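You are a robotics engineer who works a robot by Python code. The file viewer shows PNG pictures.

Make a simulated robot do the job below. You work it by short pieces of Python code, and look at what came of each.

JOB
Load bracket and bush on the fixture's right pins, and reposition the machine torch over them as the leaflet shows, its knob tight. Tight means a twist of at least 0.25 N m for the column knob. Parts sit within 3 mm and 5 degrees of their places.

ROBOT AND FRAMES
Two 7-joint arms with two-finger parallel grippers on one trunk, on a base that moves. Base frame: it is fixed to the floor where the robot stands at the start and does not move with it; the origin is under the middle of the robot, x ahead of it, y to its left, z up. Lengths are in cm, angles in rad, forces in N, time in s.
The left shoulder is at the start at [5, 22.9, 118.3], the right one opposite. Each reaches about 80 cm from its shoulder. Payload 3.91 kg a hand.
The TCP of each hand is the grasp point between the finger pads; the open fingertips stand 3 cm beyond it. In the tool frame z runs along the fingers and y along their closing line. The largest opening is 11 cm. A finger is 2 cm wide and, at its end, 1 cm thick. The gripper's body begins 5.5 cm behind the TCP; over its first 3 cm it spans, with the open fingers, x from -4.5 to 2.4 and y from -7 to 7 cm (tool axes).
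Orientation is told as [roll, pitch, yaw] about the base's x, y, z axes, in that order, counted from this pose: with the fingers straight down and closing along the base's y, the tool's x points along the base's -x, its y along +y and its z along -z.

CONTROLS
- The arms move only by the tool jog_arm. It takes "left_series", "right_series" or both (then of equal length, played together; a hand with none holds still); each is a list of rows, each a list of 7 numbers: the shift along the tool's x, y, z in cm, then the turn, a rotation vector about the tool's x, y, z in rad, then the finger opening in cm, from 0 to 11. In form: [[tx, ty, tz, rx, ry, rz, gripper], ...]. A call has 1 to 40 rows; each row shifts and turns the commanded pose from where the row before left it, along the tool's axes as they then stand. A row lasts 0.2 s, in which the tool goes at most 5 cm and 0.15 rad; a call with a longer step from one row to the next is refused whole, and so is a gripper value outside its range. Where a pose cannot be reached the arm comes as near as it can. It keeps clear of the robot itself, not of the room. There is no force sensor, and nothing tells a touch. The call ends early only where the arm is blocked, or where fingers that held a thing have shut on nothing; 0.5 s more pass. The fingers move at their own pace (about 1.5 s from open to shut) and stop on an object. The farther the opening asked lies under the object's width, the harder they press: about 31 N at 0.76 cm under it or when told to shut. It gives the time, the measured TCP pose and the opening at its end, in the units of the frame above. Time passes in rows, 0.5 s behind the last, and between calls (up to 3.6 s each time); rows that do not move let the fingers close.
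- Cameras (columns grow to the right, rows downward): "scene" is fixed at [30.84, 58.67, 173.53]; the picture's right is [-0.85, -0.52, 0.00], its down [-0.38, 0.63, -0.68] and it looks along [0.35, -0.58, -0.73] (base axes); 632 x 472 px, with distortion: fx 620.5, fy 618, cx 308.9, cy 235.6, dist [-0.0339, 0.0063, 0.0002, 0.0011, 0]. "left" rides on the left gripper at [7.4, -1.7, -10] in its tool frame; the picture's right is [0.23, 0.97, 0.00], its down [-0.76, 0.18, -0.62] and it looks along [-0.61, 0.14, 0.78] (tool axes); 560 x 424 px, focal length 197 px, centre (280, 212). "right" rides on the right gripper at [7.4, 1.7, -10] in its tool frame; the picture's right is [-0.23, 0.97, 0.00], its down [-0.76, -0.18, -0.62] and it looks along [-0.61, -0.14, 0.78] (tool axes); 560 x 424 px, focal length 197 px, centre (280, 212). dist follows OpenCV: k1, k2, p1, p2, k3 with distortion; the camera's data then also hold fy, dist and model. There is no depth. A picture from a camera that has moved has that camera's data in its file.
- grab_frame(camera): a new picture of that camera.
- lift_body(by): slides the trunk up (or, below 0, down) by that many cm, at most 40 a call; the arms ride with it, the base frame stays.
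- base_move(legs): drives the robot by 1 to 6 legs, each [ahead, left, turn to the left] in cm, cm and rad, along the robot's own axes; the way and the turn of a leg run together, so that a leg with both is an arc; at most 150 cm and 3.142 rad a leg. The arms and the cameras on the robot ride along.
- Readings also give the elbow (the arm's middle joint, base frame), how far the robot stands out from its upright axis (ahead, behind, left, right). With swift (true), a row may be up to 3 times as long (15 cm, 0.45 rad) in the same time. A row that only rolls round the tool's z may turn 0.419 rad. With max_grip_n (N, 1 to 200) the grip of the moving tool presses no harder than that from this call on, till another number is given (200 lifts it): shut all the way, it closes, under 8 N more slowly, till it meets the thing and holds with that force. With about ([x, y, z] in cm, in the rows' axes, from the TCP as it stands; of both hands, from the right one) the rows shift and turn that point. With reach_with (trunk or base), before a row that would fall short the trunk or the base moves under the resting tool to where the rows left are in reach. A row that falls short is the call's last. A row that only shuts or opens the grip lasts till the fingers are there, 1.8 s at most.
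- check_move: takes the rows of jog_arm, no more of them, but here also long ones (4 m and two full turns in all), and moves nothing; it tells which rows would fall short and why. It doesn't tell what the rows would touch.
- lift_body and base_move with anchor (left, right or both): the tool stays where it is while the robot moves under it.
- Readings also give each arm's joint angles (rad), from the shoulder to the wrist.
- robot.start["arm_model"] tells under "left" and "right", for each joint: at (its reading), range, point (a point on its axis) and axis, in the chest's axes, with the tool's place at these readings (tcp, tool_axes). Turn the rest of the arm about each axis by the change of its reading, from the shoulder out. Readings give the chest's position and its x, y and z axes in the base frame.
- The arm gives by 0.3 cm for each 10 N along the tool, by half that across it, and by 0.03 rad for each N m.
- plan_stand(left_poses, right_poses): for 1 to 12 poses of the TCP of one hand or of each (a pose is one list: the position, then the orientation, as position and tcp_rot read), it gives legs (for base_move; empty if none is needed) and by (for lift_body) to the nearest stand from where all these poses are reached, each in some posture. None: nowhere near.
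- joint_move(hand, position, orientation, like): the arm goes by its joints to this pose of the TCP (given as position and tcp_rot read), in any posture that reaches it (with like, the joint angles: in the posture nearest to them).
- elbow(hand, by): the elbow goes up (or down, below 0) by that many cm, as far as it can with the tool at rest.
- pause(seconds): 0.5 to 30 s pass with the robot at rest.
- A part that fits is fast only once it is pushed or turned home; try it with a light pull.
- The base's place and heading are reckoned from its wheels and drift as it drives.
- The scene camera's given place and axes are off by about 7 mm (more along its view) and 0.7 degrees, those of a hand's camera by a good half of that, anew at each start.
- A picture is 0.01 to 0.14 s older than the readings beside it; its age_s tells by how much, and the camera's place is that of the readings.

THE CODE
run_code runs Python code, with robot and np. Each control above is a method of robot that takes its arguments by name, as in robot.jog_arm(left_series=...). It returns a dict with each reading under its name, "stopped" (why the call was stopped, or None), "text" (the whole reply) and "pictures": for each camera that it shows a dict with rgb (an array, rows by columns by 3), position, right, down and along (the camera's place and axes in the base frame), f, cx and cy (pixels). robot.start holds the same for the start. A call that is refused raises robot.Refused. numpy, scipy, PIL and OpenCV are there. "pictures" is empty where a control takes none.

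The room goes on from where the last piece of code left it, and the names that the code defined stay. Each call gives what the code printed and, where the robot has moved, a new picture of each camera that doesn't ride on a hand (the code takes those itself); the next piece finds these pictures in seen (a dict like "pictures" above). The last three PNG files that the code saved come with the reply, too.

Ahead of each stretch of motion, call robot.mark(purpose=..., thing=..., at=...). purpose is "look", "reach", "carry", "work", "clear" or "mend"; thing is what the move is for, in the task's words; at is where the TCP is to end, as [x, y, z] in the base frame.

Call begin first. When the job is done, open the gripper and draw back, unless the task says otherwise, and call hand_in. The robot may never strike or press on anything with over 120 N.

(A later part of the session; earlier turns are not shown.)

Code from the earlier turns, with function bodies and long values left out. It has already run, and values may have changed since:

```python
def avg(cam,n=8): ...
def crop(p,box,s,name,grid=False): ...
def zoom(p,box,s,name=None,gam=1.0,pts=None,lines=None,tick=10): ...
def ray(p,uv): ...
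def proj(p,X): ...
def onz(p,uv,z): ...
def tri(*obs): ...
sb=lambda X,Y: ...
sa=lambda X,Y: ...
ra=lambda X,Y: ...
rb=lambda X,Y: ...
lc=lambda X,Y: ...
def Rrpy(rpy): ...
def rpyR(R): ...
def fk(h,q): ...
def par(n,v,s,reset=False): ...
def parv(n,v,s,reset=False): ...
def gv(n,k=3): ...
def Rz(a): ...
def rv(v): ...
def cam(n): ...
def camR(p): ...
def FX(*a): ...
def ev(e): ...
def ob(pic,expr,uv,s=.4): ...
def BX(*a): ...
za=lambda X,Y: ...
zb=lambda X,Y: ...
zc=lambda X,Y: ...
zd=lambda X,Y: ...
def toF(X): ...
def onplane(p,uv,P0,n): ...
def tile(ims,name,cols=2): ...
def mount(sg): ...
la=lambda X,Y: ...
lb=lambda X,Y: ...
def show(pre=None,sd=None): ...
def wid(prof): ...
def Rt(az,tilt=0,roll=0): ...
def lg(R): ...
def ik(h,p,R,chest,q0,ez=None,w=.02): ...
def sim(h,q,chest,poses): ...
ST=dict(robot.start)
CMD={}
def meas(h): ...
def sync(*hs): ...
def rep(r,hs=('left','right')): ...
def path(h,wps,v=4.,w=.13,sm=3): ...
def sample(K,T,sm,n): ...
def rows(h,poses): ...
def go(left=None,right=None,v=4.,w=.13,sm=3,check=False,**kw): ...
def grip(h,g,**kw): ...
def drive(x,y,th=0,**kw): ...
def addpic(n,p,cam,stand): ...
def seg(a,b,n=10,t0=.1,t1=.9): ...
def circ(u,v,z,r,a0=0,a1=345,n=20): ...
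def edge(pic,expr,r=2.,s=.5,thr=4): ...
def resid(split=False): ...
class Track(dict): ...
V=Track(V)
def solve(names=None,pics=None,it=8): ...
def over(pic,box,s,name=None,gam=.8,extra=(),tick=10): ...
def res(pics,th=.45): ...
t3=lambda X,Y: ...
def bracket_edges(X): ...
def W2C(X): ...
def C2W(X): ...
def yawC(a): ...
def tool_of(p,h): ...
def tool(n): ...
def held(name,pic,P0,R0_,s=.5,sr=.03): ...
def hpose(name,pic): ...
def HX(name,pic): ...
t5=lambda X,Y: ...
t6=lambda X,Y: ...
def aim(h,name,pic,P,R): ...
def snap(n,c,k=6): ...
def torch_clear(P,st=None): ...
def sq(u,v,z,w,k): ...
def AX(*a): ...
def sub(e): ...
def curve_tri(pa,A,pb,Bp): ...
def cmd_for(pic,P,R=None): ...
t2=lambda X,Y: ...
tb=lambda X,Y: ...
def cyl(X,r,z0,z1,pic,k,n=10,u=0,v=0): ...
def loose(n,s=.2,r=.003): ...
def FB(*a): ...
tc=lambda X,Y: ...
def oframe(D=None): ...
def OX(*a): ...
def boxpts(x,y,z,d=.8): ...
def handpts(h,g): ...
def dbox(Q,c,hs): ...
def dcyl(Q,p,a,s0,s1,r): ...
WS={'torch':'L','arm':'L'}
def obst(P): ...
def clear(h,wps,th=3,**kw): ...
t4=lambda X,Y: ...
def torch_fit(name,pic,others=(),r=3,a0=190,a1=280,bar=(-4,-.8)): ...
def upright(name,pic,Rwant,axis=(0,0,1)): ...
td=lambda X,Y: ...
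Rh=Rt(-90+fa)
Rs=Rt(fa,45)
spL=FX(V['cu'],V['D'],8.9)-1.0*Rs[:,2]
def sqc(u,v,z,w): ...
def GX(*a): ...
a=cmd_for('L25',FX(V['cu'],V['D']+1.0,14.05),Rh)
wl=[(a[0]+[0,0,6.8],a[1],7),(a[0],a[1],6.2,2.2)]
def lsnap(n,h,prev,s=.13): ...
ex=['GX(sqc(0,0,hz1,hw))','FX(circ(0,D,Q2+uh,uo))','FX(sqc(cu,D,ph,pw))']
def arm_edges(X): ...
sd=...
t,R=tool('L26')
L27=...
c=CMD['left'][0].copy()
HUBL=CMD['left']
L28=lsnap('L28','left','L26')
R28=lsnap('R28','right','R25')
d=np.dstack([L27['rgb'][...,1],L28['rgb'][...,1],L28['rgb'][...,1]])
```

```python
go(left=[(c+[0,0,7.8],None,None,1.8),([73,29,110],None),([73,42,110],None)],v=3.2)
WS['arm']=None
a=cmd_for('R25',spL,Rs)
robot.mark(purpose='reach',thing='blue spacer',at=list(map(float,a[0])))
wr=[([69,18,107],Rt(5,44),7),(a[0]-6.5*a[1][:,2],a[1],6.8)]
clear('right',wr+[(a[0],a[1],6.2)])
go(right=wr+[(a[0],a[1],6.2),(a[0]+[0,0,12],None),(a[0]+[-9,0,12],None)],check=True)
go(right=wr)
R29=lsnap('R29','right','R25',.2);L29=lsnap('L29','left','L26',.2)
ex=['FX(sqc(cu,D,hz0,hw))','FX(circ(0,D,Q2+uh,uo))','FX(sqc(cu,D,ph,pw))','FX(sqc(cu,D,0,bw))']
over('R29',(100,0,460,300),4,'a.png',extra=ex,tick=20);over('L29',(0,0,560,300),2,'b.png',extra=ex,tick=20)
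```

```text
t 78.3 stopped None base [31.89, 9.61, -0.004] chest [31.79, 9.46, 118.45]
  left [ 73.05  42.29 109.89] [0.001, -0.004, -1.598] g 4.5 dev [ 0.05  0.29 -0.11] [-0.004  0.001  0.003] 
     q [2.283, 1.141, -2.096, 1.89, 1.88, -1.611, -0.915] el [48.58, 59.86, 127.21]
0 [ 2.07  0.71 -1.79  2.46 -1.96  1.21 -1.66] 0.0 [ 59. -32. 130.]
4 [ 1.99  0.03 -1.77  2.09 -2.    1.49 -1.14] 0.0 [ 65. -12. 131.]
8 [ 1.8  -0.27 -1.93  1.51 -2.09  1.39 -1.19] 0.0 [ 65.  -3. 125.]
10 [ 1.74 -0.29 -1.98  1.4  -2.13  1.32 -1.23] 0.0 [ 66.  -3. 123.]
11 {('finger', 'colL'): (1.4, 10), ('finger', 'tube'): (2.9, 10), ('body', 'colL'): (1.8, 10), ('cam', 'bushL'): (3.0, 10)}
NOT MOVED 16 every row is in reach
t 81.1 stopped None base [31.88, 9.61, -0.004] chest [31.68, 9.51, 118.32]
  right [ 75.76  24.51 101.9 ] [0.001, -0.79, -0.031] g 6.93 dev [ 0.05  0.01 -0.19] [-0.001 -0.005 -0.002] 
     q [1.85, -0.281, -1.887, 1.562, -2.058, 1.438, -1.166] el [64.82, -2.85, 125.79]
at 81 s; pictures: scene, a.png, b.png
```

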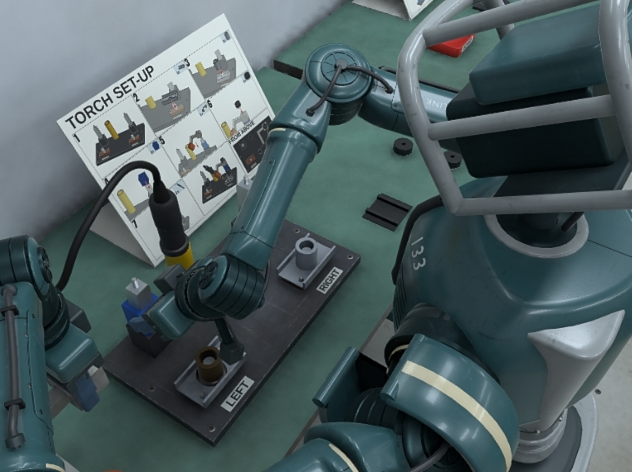

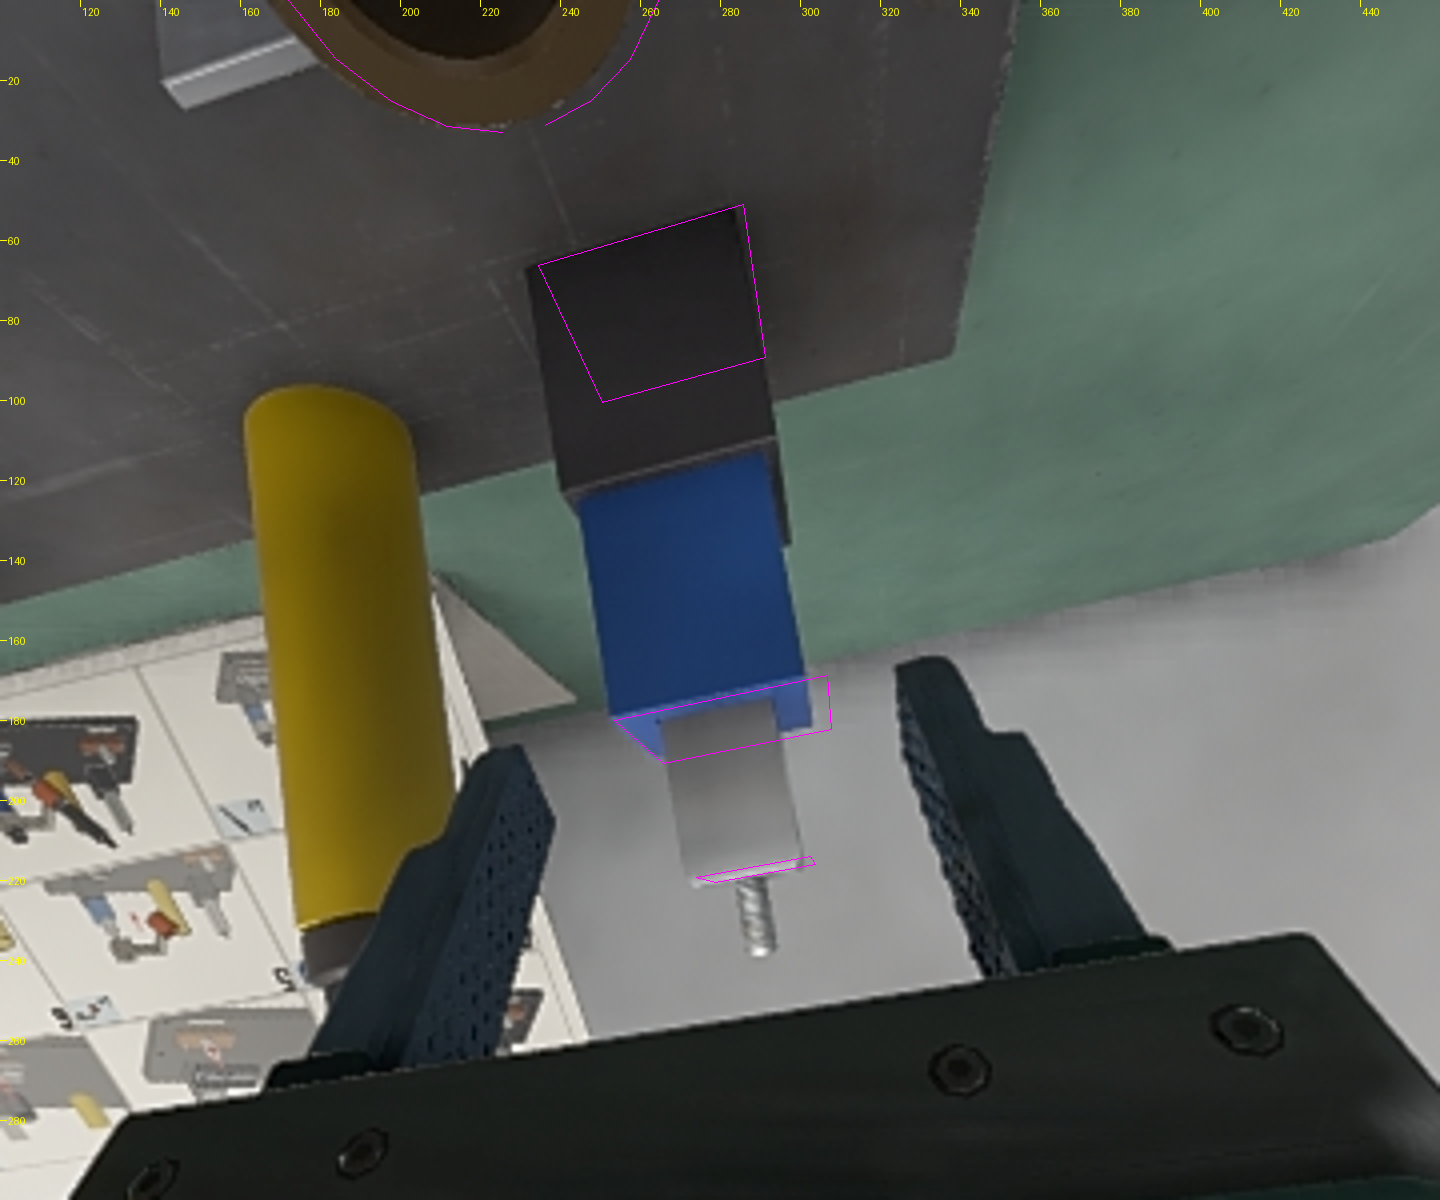

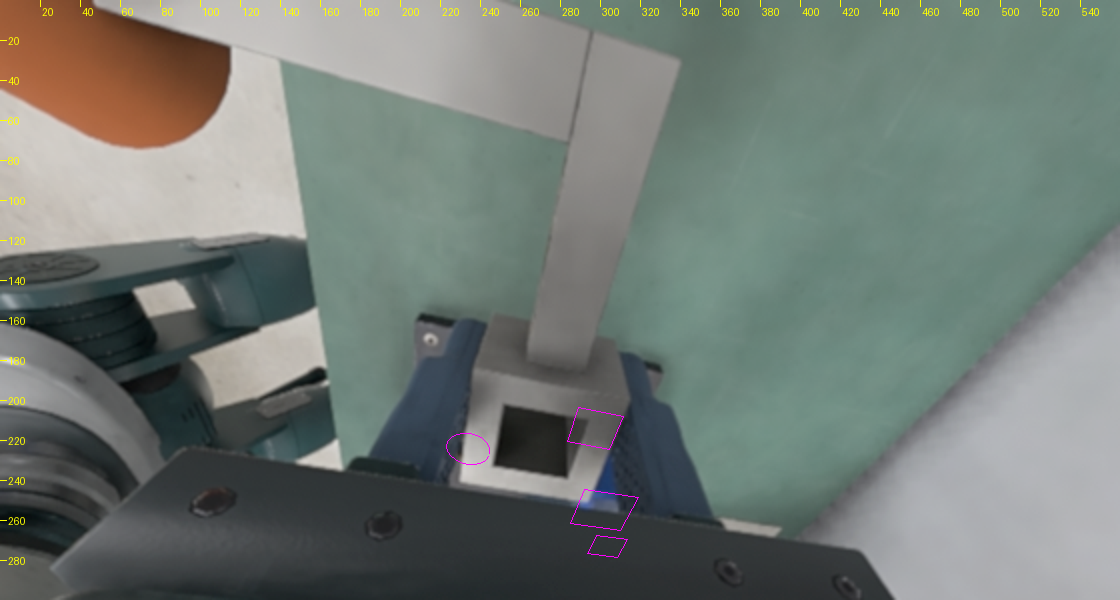

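```python
parv('N',[0,0],.06);par('Na',0,.02);par('sw',2.1,.2,True);par('sl',5.22,.2)
def NX(*a): return FX(np.array([V['cu']+V['N0'],V['D']+V['N1'],V['bh']])+np.array(a,float).reshape(-1,3).squeeze()@Rz(V['Na']).T)
par('sh',16,.5,True)
for e,uv in [('FX(cu-bw,D-bw,0)',(526,269)),('FX(cu-bw,D+bw,0)',(735,208)),('FX(u1,v1,0)',(953,356)),('NX(-sw,-sw,sl)',(609,715)),('NX(-sw,sw,sl)',(806,676)),('NX(-sw,sw,0)',(765,452)),('NX(-sw,-sw,0)',(578,497)),('FX(cu,D,sh)',(763,954))]: ob('R29',e,t4(*uv),.6)
solve(['R29','N','sw','sl','sh'])
def vline(X,u,v,z0,z1,n=8): return f'{X}(seg([{u},{v},{z0}],[{u},{v},{z1}],{n}))'
def sp_edges(X): return [vline(X,'-sw','-sw',0,'sl'),vline(X,'-sw','sw',0,'sl'),f'{X}(sq(0,0,0,sw,0))',f'{X}(sq(0,0,sl,sw,0))',f'{X}(sq(0,0,sl,sw,1))',f'{X}(sq(0,0,sl,sw,3))']
for k in range(2):
    for e in sp_edges('NX')+[vline('FX','cu-pw','D-pw',11.7,'ph'),'FX(sq(cu,D,0,bw,0))',vline('FX','cu-bw','D-bw',0,'bh'),'FX(seg([u1,8,0],[u1,14,0]))','FX(seg([u1,29.5,0],[u1,v1,0]))','cyl(FX,yo,1,13,"R29",1,8,yu,yv)','cyl(FX,yo,1,9,"R29",-1,8,yu,yv)','FX(circ(0,D,Q2+uh,uo,-50,50,8))']: edge('R29',e,1.5)
    sd=solve()
show(['R29','N','sw','sl','sh','pw','ph','D','bh'],sd);res(['R29'])
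a=cmd_for('R29',FX(V['cu'],V['D'],8.7)-0.6*Rs[:,2],Rs);print(a[0],rpyR(a[1]));clear('right',[(a[0],a[1],5.8)])
go(right=[(a[0],a[1],5.8)],v=2.2)
R30=lsnap('R30','right','R29')
over('R30',(100,0,460,300),4,'a.png',extra=sp_edges('NX')+ex[2:],tick=20)
```

```text
D=25.999(0.036)  bh=5.438(0.023)  pw=1.240(0.007)  ph=14.118(0.034)  sh=15.887(0.072)  sw=2.089(0.012)  R29_t0=0.027(0.098)  R29_t1=0.044(0.095)  R29_t2=-0.156(0.070)  R29_r0=0.000(0.002)  R29_r1=0.000(0.002)  R29_r2=-0.001(0.001)  N0=0.088(0.045)  N1=-0.024(0.016)  Na=-0.005(0.007)  sl=4.980(0.030)
R29 NX(sq(0,0,0,sw,0)) 7 0.0 1.06
[80.492 24.279 97.282] [ 0.003 -0.781 -0.031]
0 [ 1.84 -0.27 -1.9   1.54 -2.06  1.42 -1.18] 0.0 [ 65.  -3. 125.]
3 [ 1.74 -0.28 -1.99  1.4  -2.12  1.31 -1.24] 0.0 [ 66.  -3. 123.]
4 {('finger', 'colL'): (1.1, 3), ('body', 'colL'): (1.5, 3), ('cam', 'bushL'): (2.8, 3)}
t 82.7 stopped None base [31.88, 9.61, -0.004] chest [31.68, 9.52, 118.32]
  right [80.62 24.36 97.23] [0.0, -0.778, -0.027] g 5.77 dev [ 0.13  0.08 -0.05] [-0.002  0.003  0.002] 
     q [1.742, -0.291, -1.99, 1.389, -2.119, 1.302, -1.239] el [65.83, -2.73, 122.58]
at 83 s; pictures: scene, a.png
```

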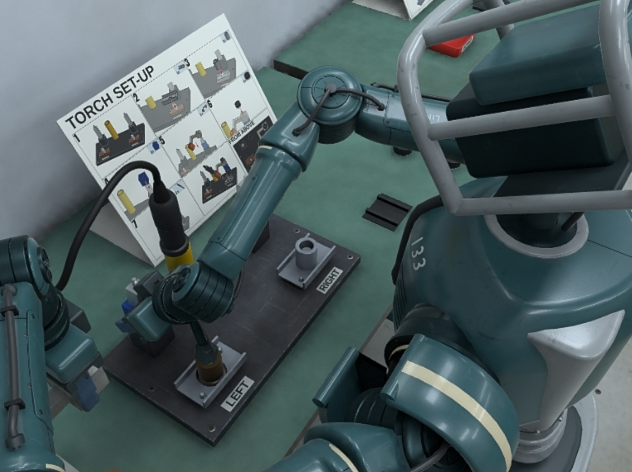

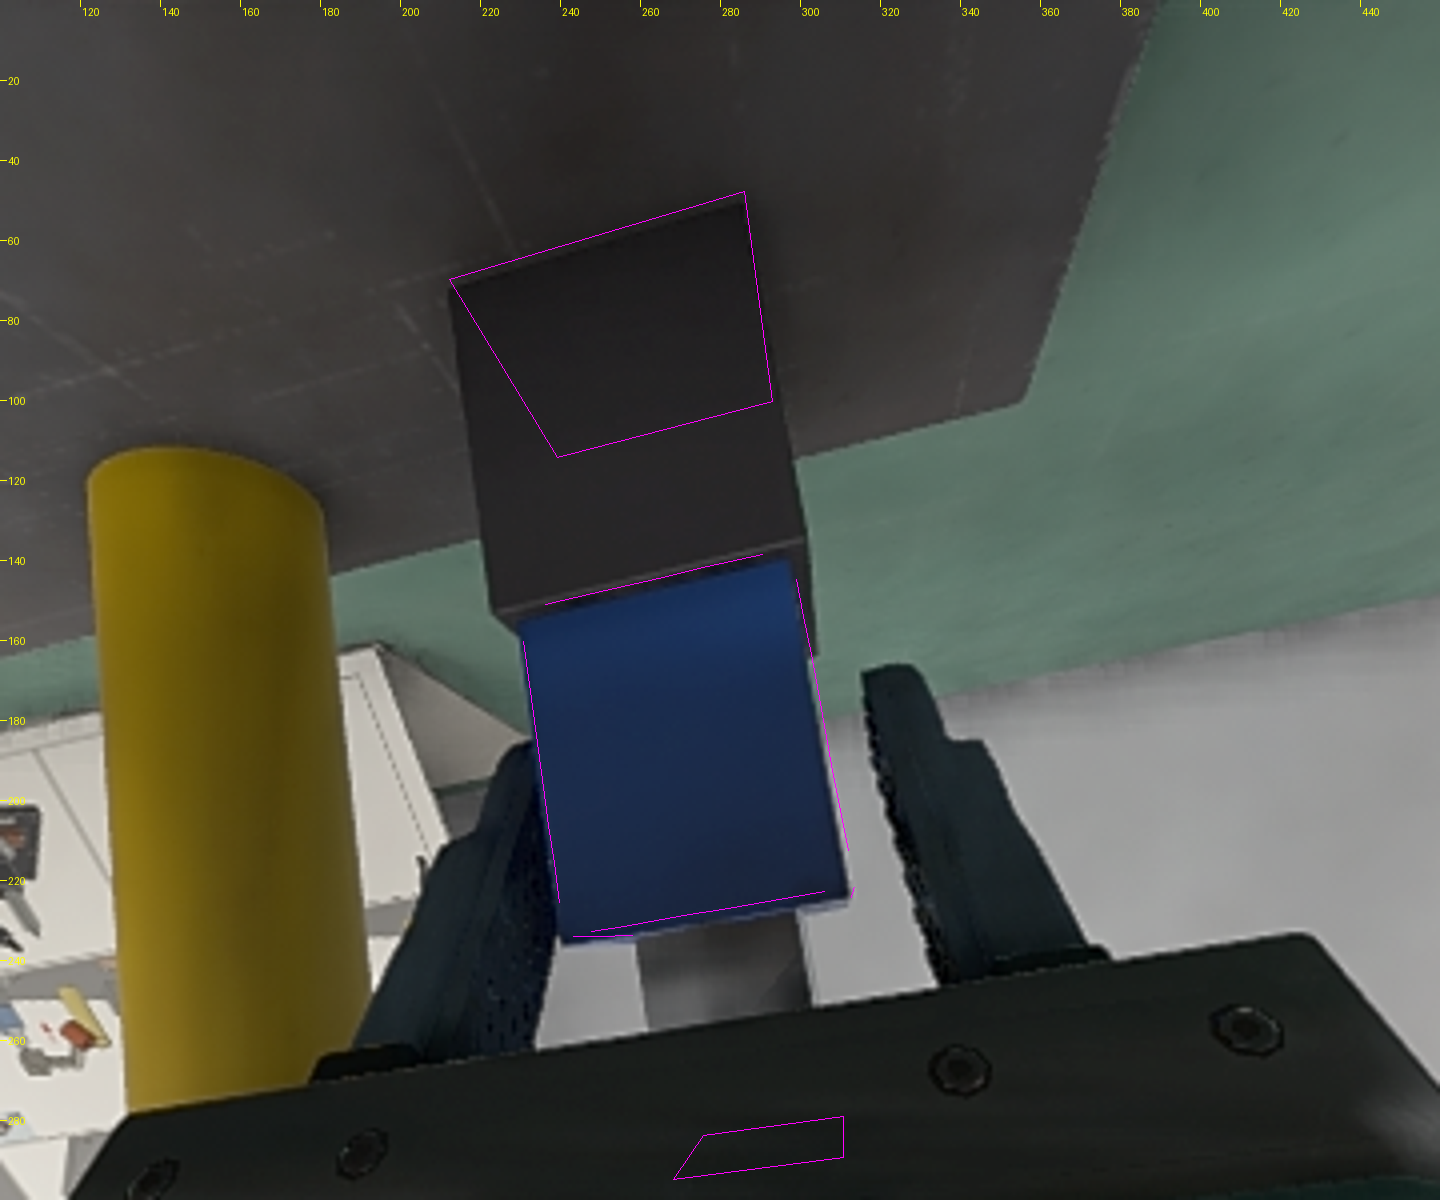

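```python
for e,uv in [('FX(cu-bw,D-bw,0)',(448,288)),('FX(u1,v1,0)',(1024,403)),('NX(-sw,-sw,sl)',(558,940)),('NX(-sw,sw,sl)',(847,896)),('NX(-sw,sw,0)',(791,558)),('NX(-sw,-sw,0)',(516,622))]: ob('R30',e,t4(*uv),.6)
solve(['R30','N','sw','sl'])
FE=[vline('FX','cu-pw','D-pw',10.9,11.9,4),'FX(sq(cu,D,0,bw,0))',vline('FX','cu-bw','D-bw',0,'bh'),'FX(seg([u1,29.5,0],[u1,v1,0]))','cyl(FX,yo,1,13,"R30",1,8,yu,yv)','cyl(FX,yo,1,9,"R30",-1,8,yu,yv)']
for k in range(2):
    for e in sp_edges('NX')[:4]+FE: edge('R30',e,1.3,thr=3)
    edge('R29','NX(sq(0,0,0,sw,0))',.9,thr=3)
    sd=solve(['R30','R29','N','sw','sl'])
show(['R30','N','sw','sl'],sd);res(['R30']);t,R=tool('R30');print(toF(t)-[V['cu'],V['D'],0],lg(R@Rs.T))
grip('right',0)
R31=lsnap('R31','right','R30',.08)
c=CMD['right'][0].copy();SPL=CMD['right'];dv=Rz(V['Fa']-V['st5_2'])@[0,-V['D'],0]
robot.mark(purpose='carry',thing='blue spacer',at=list(map(float,c+dv)))
if ST['right_grip_width']>3.8:
    wr=[(c+[0,0,13.2],None,None,2),(c+[-9.5,-1,13.2],None),(c+dv+[-9,8,13],None),(c+dv+[0,0,13],None),(c+dv+[0,0,11.3],None,None,1.5)]
    clear('right',wr);go(right=wr,v=3.6)
R32=lsnap('R32','right','R30',.2);S32=snap('S32','scene')
held('HS','R31',NX(0,0,0),Rz(V['Fa']),.1,.008)
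ex=['FX(sqc(cu,0,bh,bw))','FX(sqc(cu,0,ph,pw))','FX(sqc(cu,0,0,bw))']+sp_edges('HX("HS","R32")')[:4]
over('R32',(100,0,460,300),4,'a.png',extra=ex,tick=20);over('S32',(200,100,320,260),7,'b.png',extra=ex)
```

```text
sw=2.100(0.008)  N0=0.139(0.028)  N1=-0.036(0.012)  Na=-0.003(0.006)  sl=4.972(0.017)  R30_t0=-0.002(0.028)  R30_t1=0.144(0.020)  R30_t2=-0.296(0.030)  R30_r0=-0.001(0.002)  R30_r1=-0.002(0.002)  R30_r2=-0.001(0.001)
R30 NX(-sw,-sw,sl) [0.738 1.464]
R30 NX(-sw,sw,sl) [0.947 0.062]
[-0.405  0.064  9.167] [-0.001  0.005  0.001]
t 83.8 stopped None base [31.88, 9.61, -0.004] chest [31.68, 9.51, 118.32]
  right [80.66 24.34 97.24] [0.0, -0.778, -0.029] g 4.2 dev [ 0.17  0.06 -0.04] [-0.002  0.003 -0.   ] 
     q [1.742, -0.291, -1.99, 1.388, -2.119, 1.302, -1.239] el [65.83, -2.73, 122.58]
0 [ 1.76 -0.28 -1.98  1.4  -2.11  1.31 -1.24] 0.0 [ 66.  -3. 123.]
4 [ 1.88 -0.24 -1.86  1.43 -2.01  1.37 -1.34] 0.0 [ 65.  -4. 127.]
8 [ 2.   -0.2  -1.75  1.57 -1.91  1.49 -1.3 ] 0.0 [ 64.  -5. 130.]
12 [ 2.06  0.11 -1.74  2.08 -1.91  1.56 -1.11] 0.0 [ 64. -15. 133.]
16 [ 2.06  0.56 -1.86  2.2  -2.04  1.39 -1.4 ] 0.0 [ 61. -28. 131.]
19 [ 2.02  0.63 -1.91  2.16 -2.11  1.32 -1.46] 0.0 [ 61. -30. 129.]
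20 {('finger', 'colL'): (0.0, 0), ('body', 'colL'): (1.8, 0), ('finger', 'colR'): (1.9, 19)}
t 88.4 stopped None base [31.88, 9.61, -0.004] chest [31.7, 9.52, 118.32]
  right [ 79.77  -1.81 108.62] [0.0, -0.778, -0.029] g 4.2 dev [ 0.05 -0.1   0.04] [-0.002  0.003 -0.   ] 
     q [2.009, 0.623, -1.904, 2.161, -2.112, 1.326, -1.466] el [60.91, -30.16, 128.92]
at 88 s; pictures: scene, a.png, b.png
```

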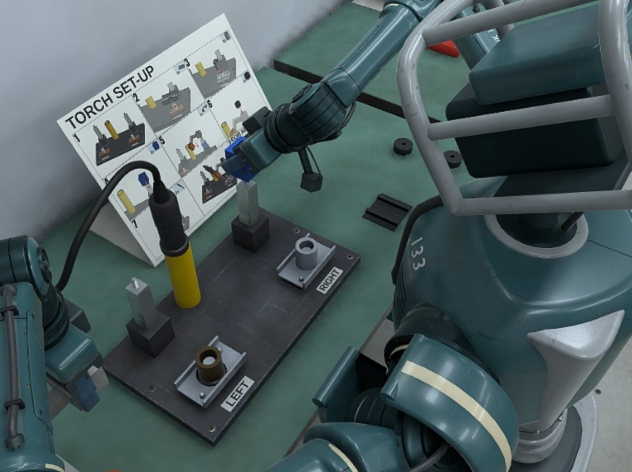

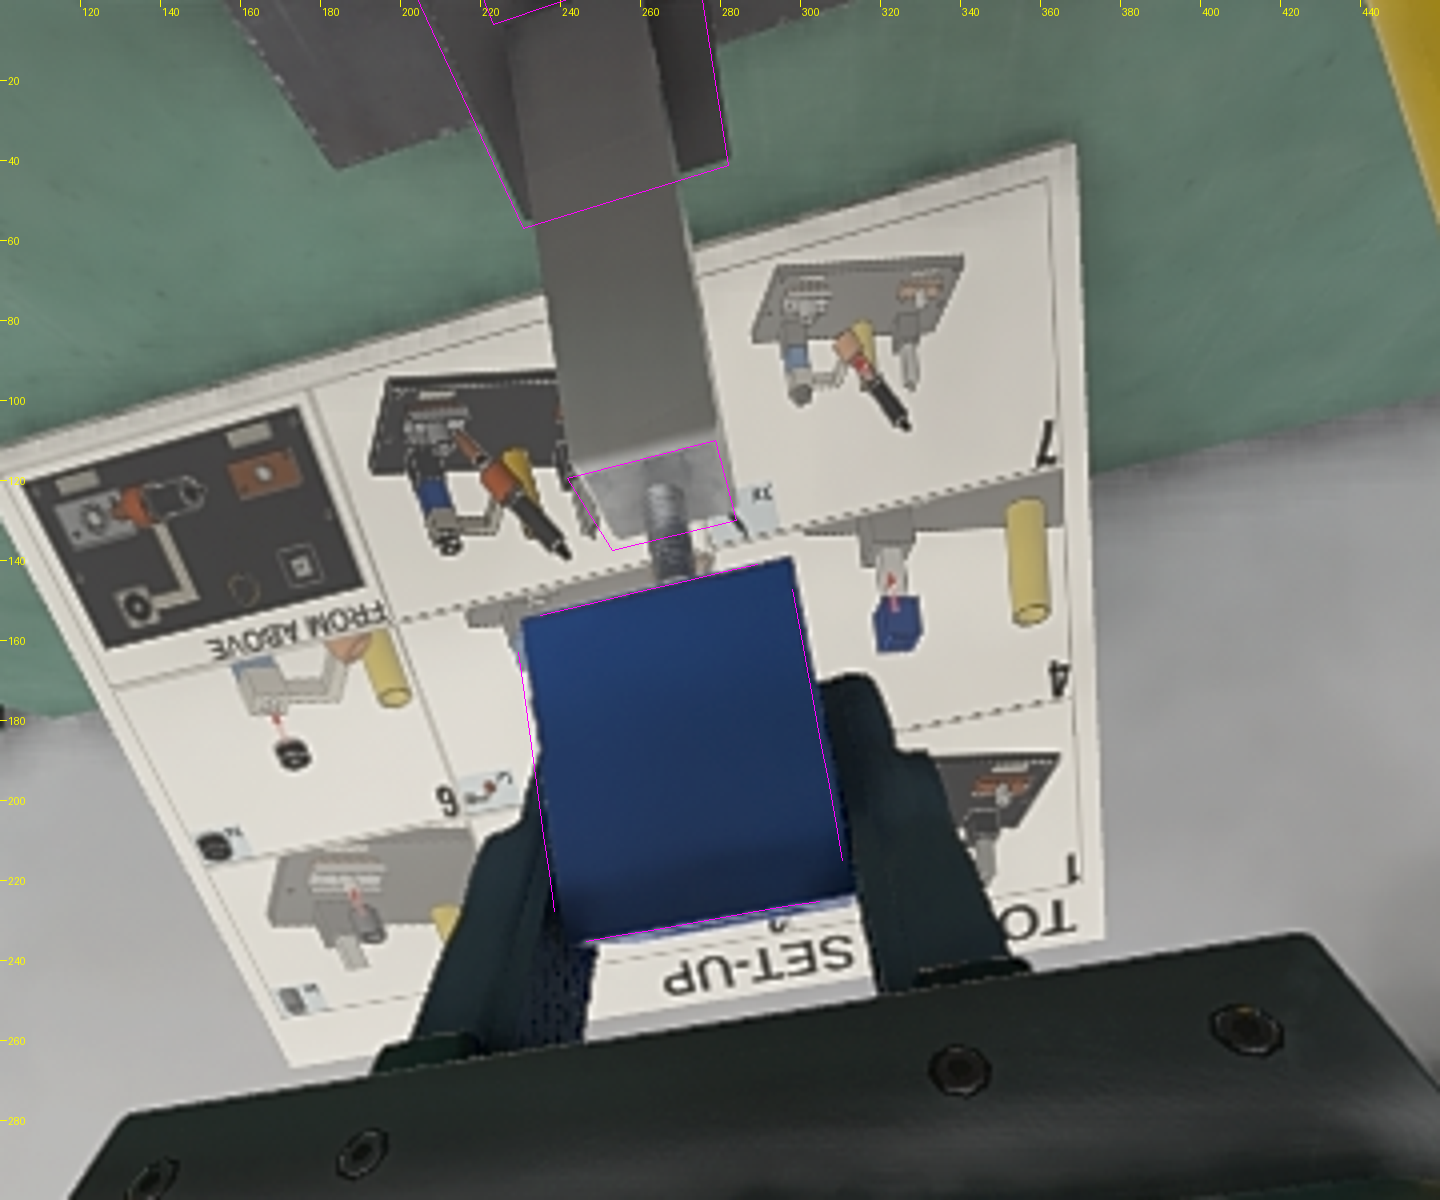

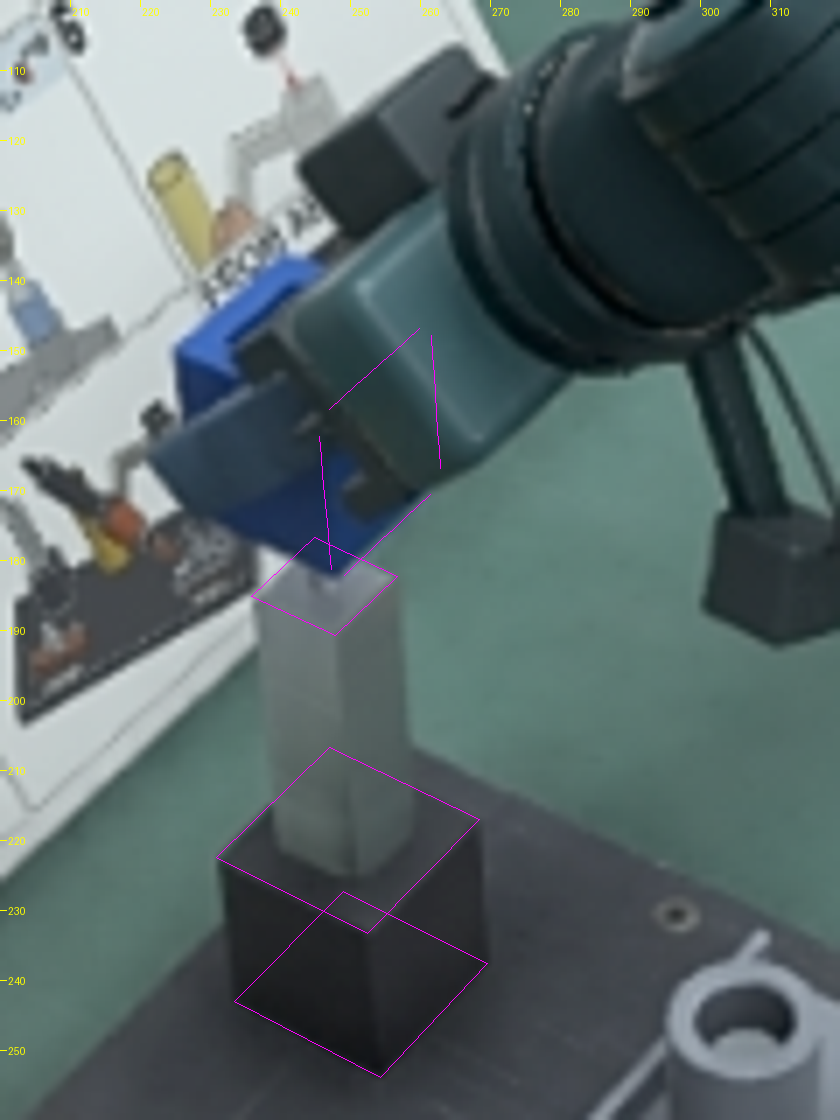

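```python
for e,uv in [('FX(u1,v0,0)',(338,170)),('FX(cu+bw,bw,bh)',(731,158)),('FX(cu+bw,-bw,bh)',(526,220))]: ob('R32',e,t4(*uv),.5)
par('rst',.39,.05);H='HX("HS","R32")';solve(['R32'])
for k in range(3):
    for e in sp_edges(H)[1:4]+[vline(H,'-sw','-sw',0,2.3,5),vline('FX','cu-pw','-pw',7,13.8,12),vline('FX','cu+pw','pw',6,13.5,12),'FX(sq(cu,0,bh,bw,1))','FX(sq(cu,0,bh,bw,3))','FX(sq(cu,0,ph,pw-.1,0))','FX(seg([u1,v0,0],[u1,-4,0],6))','cyl(FX,rst,14.4,15.6,"R32",1,5,cu,0)','cyl(FX,rst,14.4,15.6,"R32",-1,5,cu,0)','cyl(FX,yo,3,13,"R32",1,8,yu,yv)','cyl(FX,yo,8,13,"R32",-1,8,yu,yv)']: edge('R32',e,2 if k==0 else 1.3,thr=3)
    for e in [f'{H}(sq(0,0,sl,sw,2))',f'{H}(sq(0,0,0,sw,1))',vline(H,'sw','sw',2.6,'sl',4)]: edge('S32',e,1.2,.35)
    sd=solve(['R32','HS','rst'])
show(['R32','HS','rst'],sd);res(['R32','S32'])
o,R=hpose('HS','R32');print(toF(o)-[V['cu'],0,0],lg(R@Rz(V['Fa']).T))
tile([over('R32',(170,0,340,250),5),over('S32',(210,120,280,220),10)],'a.png')
```

```text
R32_t0=-0.093(0.033)  R32_t1=0.159(0.033)  R32_t2=0.027(0.021)  R32_r0=0.001(0.002)  R32_r1=-0.005(0.001)  R32_r2=0.001(0.001)  HS_t0=2.300(0.018)  HS_t1=0.001(0.018)  HS_t2=2.960(0.023)  HS_r0=0.001(0.004)  HS_r1=-0.006(0.007)  HS_r2=0.004(0.007)  rst=0.385(0.011)
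R32 FX(seg([cu+pw,pw,6],[cu+pw,pw,13.5],12)) 10 -0.23 0.49
R32 FX(sq(cu,0,bh,bw,1)) 5 0.68 0.22
S32 HX("HS","R32")(sq(0,0,sl,sw,2)) 7 -0.41 0.24
R32 cyl(FX,yo,8,13,"R32",-1,8,yu,yv) 1 0.52 0.0
R32 HX("HS","R32")(seg([-sw,-sw,0],[-sw,-sw,2.3],5)) 4 0.46 0.03
[-0.03  -0.046 16.982] [ 0.    -0.003 -0.003]
at 88 s; pictures: a.png
```

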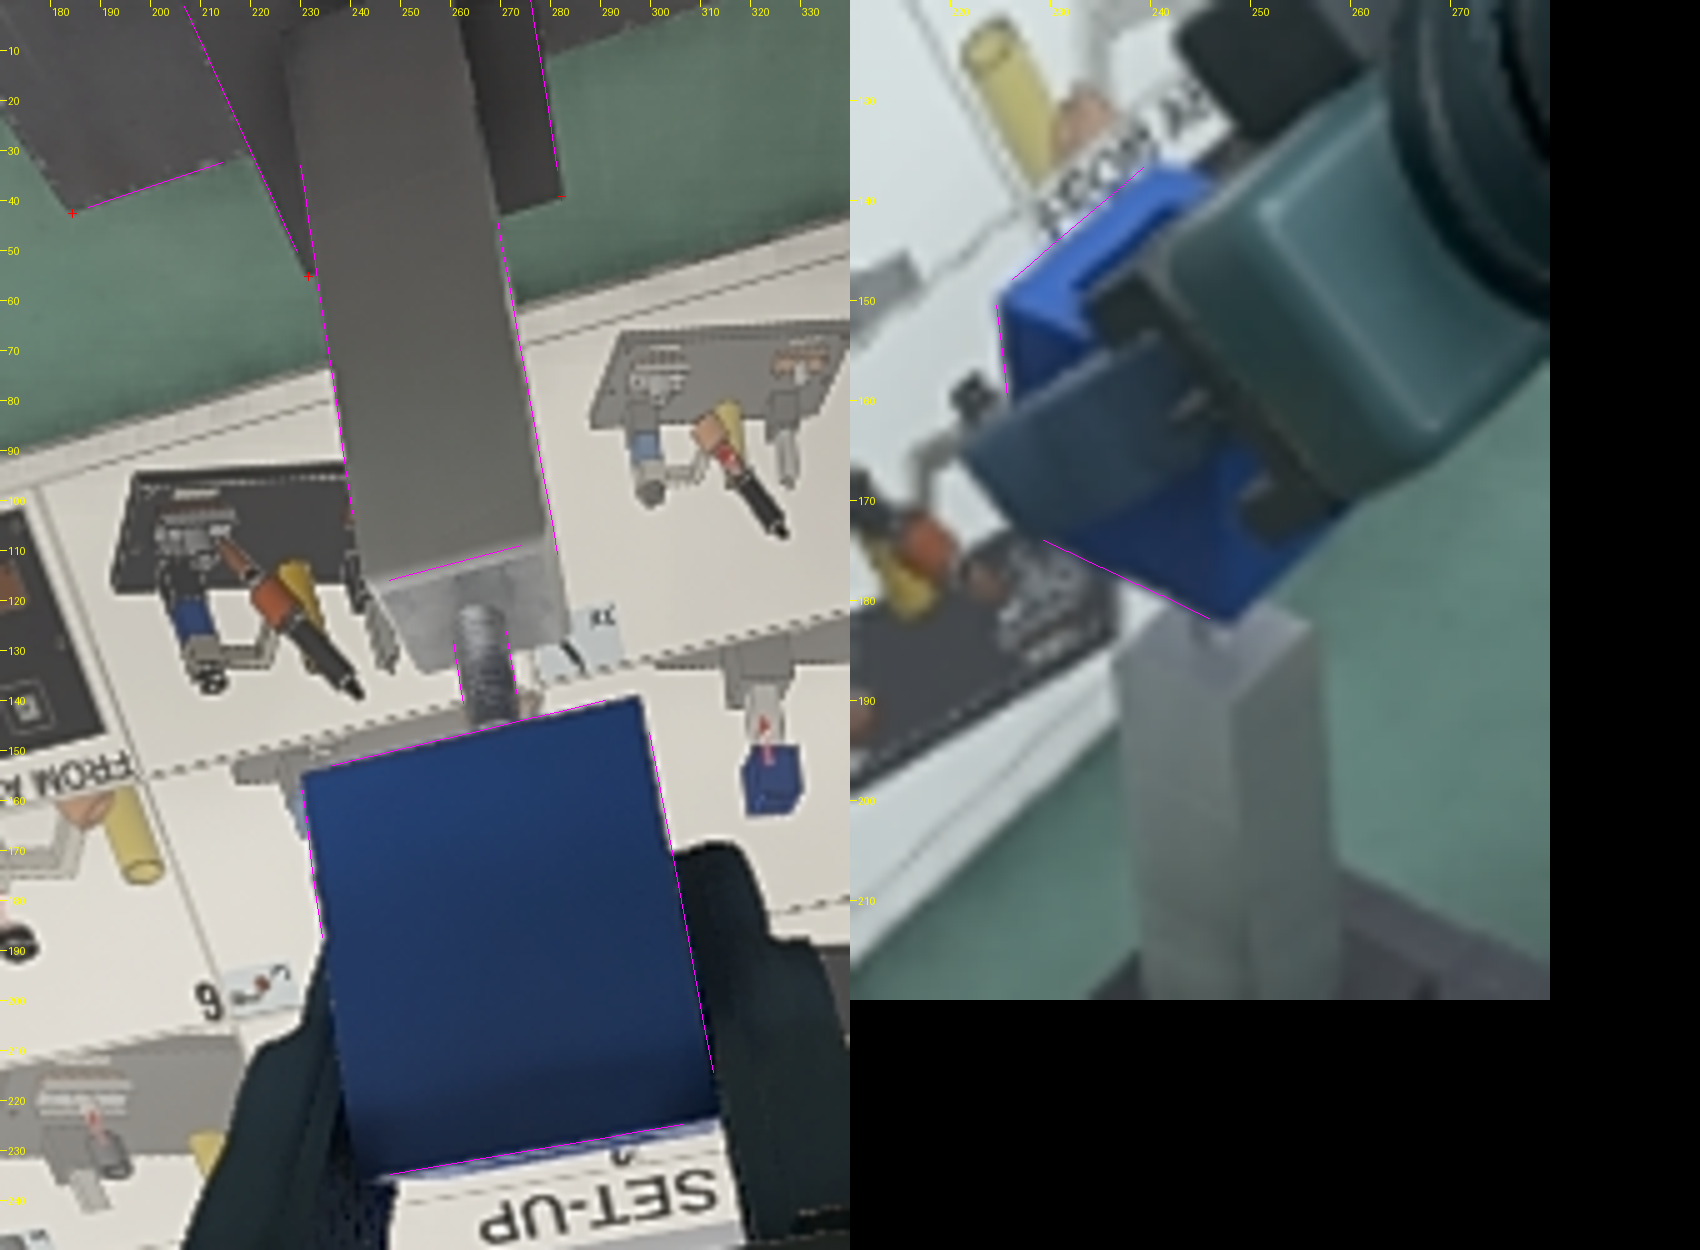

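```python
a=aim('right','HS','R32',FX(V['cu']+.04,0,V['bh']),Rz(V['Fa']));print(a[0],rpyR(a[1]))
go(right=[(a[0]+[0,0,10],a[1]),(a[0]+[0,0,7.9],a[1])],v=.8)
R33=lsnap('R33','right','R32',.12)
ex=['FX(sqc(cu,0,bh,bw))','FX(sqc(cu,0,0,bw))']+sp_edges('HX("HS","R33")')[:4]
over('R33',(170,0,340,250),4,'a.png',extra=ex,tick=20);print(toF(hpose('HS','R33')[0]))
```

```text
[79.797 -1.665 97.039] [ 0.002 -0.778 -0.027]
t 90.2 stopped None base [31.88, 9.61, -0.004] chest [31.65, 9.5, 118.32]
  right [ 79.7   -1.76 104.99] [-0.003, -0.775, -0.028] g 4.2 dev [-0.1  -0.1   0.05] [-0.003  0.004 -0.005] 
     q [1.934, 0.604, -1.95, 2.162, -2.215, 1.314, -1.405] el [61.57, -29.72, 127.08]
[12.085  0.167 13.464]
at 90 s; pictures: scene, a.png
```

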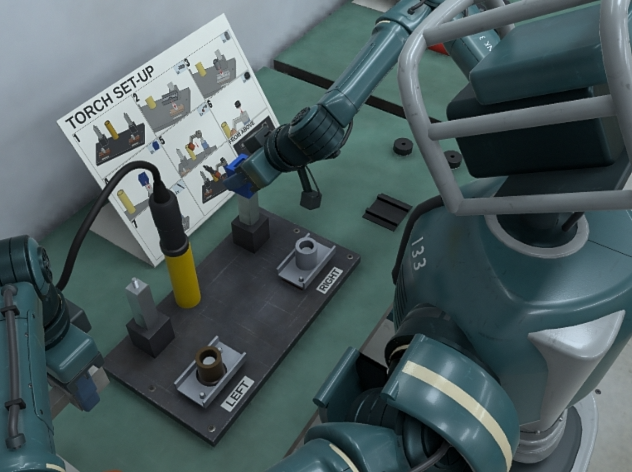

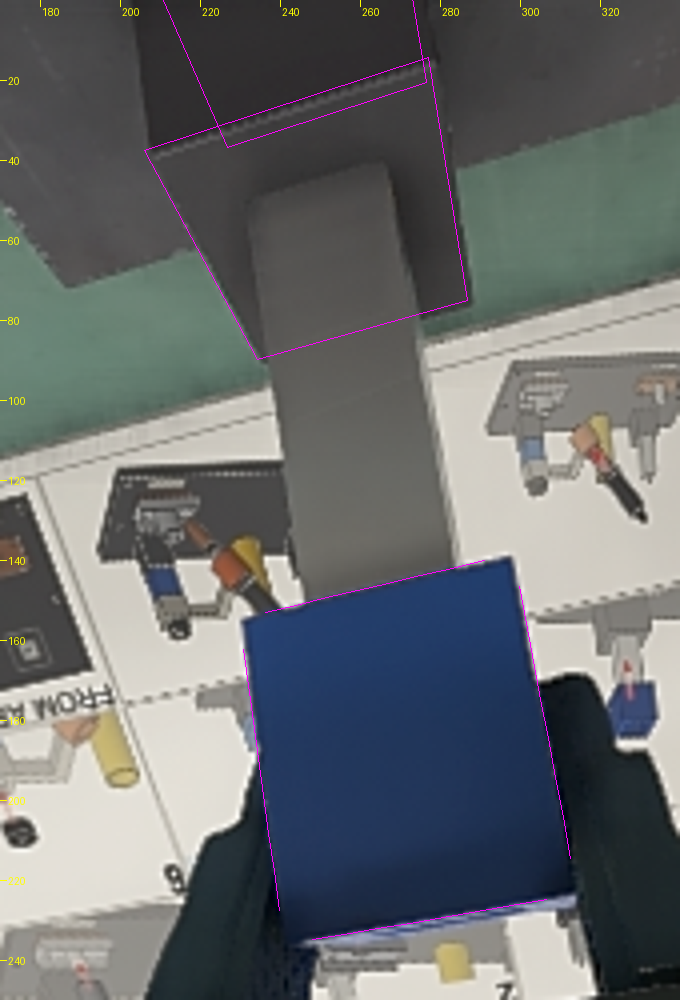

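```python
go(right=[(a[0]+[0,0,1],a[1]),(a[0]+[0,0,-.05],a[1],None,.8)],v=1.6)
R34=lsnap('R34','right','R32',.15)
for k in range(2):
    for e in ['FX(sq(cu,0,0,bw,0))',vline('FX','cu-bw','-bw',0,'bh'),'FX(seg([u1,v0,0],[u1,-4,0],6))','FX(seg([u1,4,0],[u1,12,0],6))','FX(seg([7,v0,0],[u1,v0,0],6))',vline('FX','cu-pw','-pw',10.9,11.9,4),'cyl(FX,yo,1,13,"R34",1,8,yu,yv)','cyl(FX,yo,1,13,"R34",-1,8,yu,yv)']: edge('R34',e,2.5,thr=3)
    solve(['R34'],['R34'])
res(['R34']);print(toF(hpose('HS','R34')[0]),V['bh'])
over('R34',(100,0,460,280),4,'a.png',extra=sp_edges('HX("HS","R34")')[:4],tick=20)
```

```text
t 91.9 stopped None base [31.88, 9.61, -0.004] chest [31.64, 9.38, 118.44]
  right [79.7  -1.62 97.19] [0.001, -0.779, -0.03] g 4.2 dev [-0.1   0.04  0.2 ] [-0.001 -0.001 -0.004] 
     q [1.772, 0.562, -2.063, 2.129, -2.454, 1.274, -1.276] el [63.54, -28.71, 122.8]
R34 FX(seg([7,v0,0],[u1,v0,0],6)) 6 0.37 0.57
R34 FX(seg([cu-pw,-pw,10.9],[cu-pw,-pw,11.9],4)) 1 0.47 0.0
[12.071  0.075  5.556] 5.43752380317429
at 92 s; pictures: scene, a.png
```

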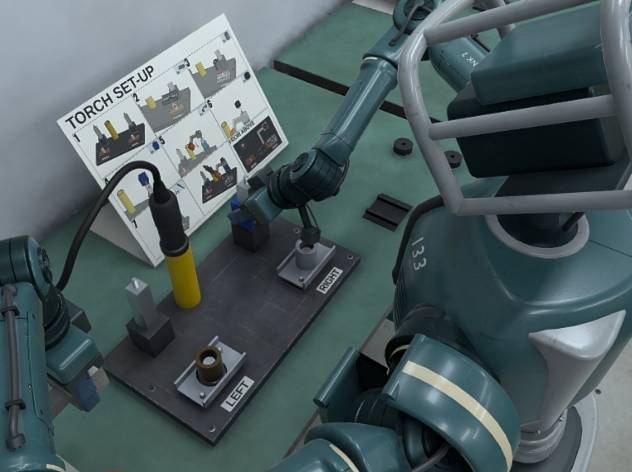

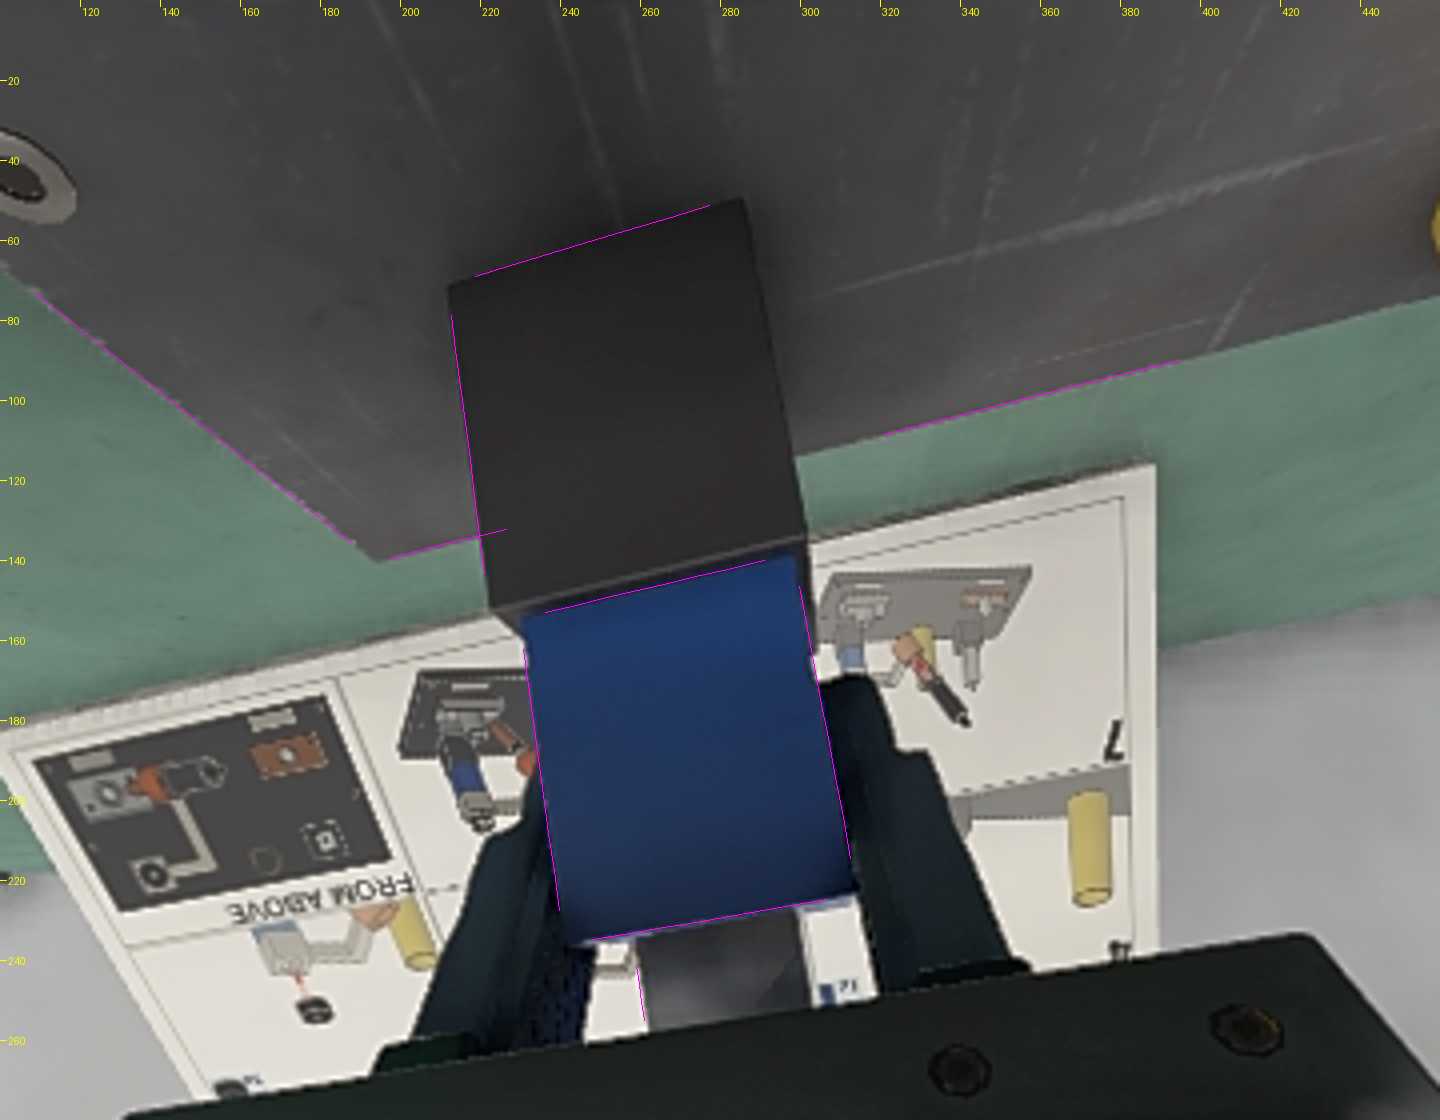

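```python
robot.mark(purpose='clear',thing='blue spacer',at=[73,-16,109])
grip('right',5.8);c,Rc=CMD['right']
wr=[(c-7.5*Rc[:,2],Rc,7),([73,-16,109],Rt(55,38),8)]
clear('right',wr);go(right=wr,w=.145)
tgt=HUBL[0]+dv
robot.mark(purpose='carry',thing='torch arm',at=list(map(float,tgt)))
wl=[([69.5,27,110],None),([69.5,8,110],None),([74,tgt[1],110],None),([tgt[0],tgt[1],110],None),(tgt+[0,0,6.2],None,None,1.5)]
clear('left',wl);go(left=wl,v=3.8)
L35=lsnap('L35','left','L26',.2);R35=lsnap('R35','right','R32',.2);S35=snap('S35','scene')
held('HA','L26',GX(0,0,0),Rz(V['Fa'])@rv(gv('Gr')),.2,.015)
ex=['FX(sqc(cu,0,bh,bw))','FX(sqc(cu,0,ph,pw))','FX(circ(0,0,Q2+uh,uo))','HX("HA","L35")(sqc(0,0,hz1,hw))','HX("HA","L35")(sqc(0,0,hz0,hw))']
over('L35',(60,0,420,280),4,'a.png',extra=ex,tick=20);over('R35',(200,60,520,280),5,'b.png',extra=ex,tick=20);over('S35',(150,100,330,270),6,'c.png',extra=ex)
```

```text
t 92.9 stopped None base [31.89, 9.61, -0.004] chest [31.82, 9.57, 118.35]
  right [79.91 -1.63 96.9 ] [0.001, -0.779, -0.03] g 5.76 dev [ 0.11  0.03 -0.09] [-0.001 -0.001 -0.004] 
     q [1.766, 0.56, -2.065, 2.126, -2.457, 1.271, -1.276] el [63.57, -28.56, 122.82]
0 [ 1.79  0.58 -2.06  2.17 -2.45  1.29 -1.27] 0.0 [ 63. -29. 123.]
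4 [ 2.    0.89 -2.04  2.42 -2.28  1.14 -1.63] 0.0 [ 56. -36. 126.]
8 [ 2.15  1.34 -2.06  2.31 -1.61  0.88 -2.86] 0.0 [ 45. -43. 122.]
11 [ 1.12  1.33 -0.83  2.28 -1.57  1.25 -3.  ] 4.36 [ 45. -43. 116.]
12 {('finger', 'colR'): (1.6, 0), ('body', 'colR'): (2.3, 0)}
NOT MOVED 11 right hand would fall short: row 9, 10, 11 (row 9: joint 7 at its end (1 is at the shoulder); short by 0.7 cm and 0.052 rad; another posture of the arm reaches the last pose; with reach_with the robot looks for a place from which the rows are in reach)
0 [ 2.28  1.11 -2.09  1.92  1.89 -1.6  -0.87] 0.0 [ 49.  59. 128.]
4 [ 2.24  0.78 -2.    2.05  2.02 -1.43 -0.46] 0.0 [ 56.  53. 132.]
8 [ 2.17  0.28 -1.88  1.82  2.11 -1.33 -0.22] 0.0 [ 62.  39. 135.]
12 [ 2.03 -0.13 -1.87  1.16  2.14 -1.45 -0.41] 0.0 [ 64.  26. 131.]
15 [ 1.97 -0.18 -1.9   1.02  2.11 -1.46 -0.5 ] 0.0 [ 65.  25. 129.]
16 {('finger', 'colR'): (1.2, 15)}
NOT MOVED 17 left hand would fall short: row 12, 13 (row 12: the arm would meet the other arm; short by 0.7 cm and 0.0 rad; another posture of the arm reaches the last pose; with reach_with the robot looks for a place from which the rows are in reach)
at 93 s; pictures: scene, a.png, b.png, c.png
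```

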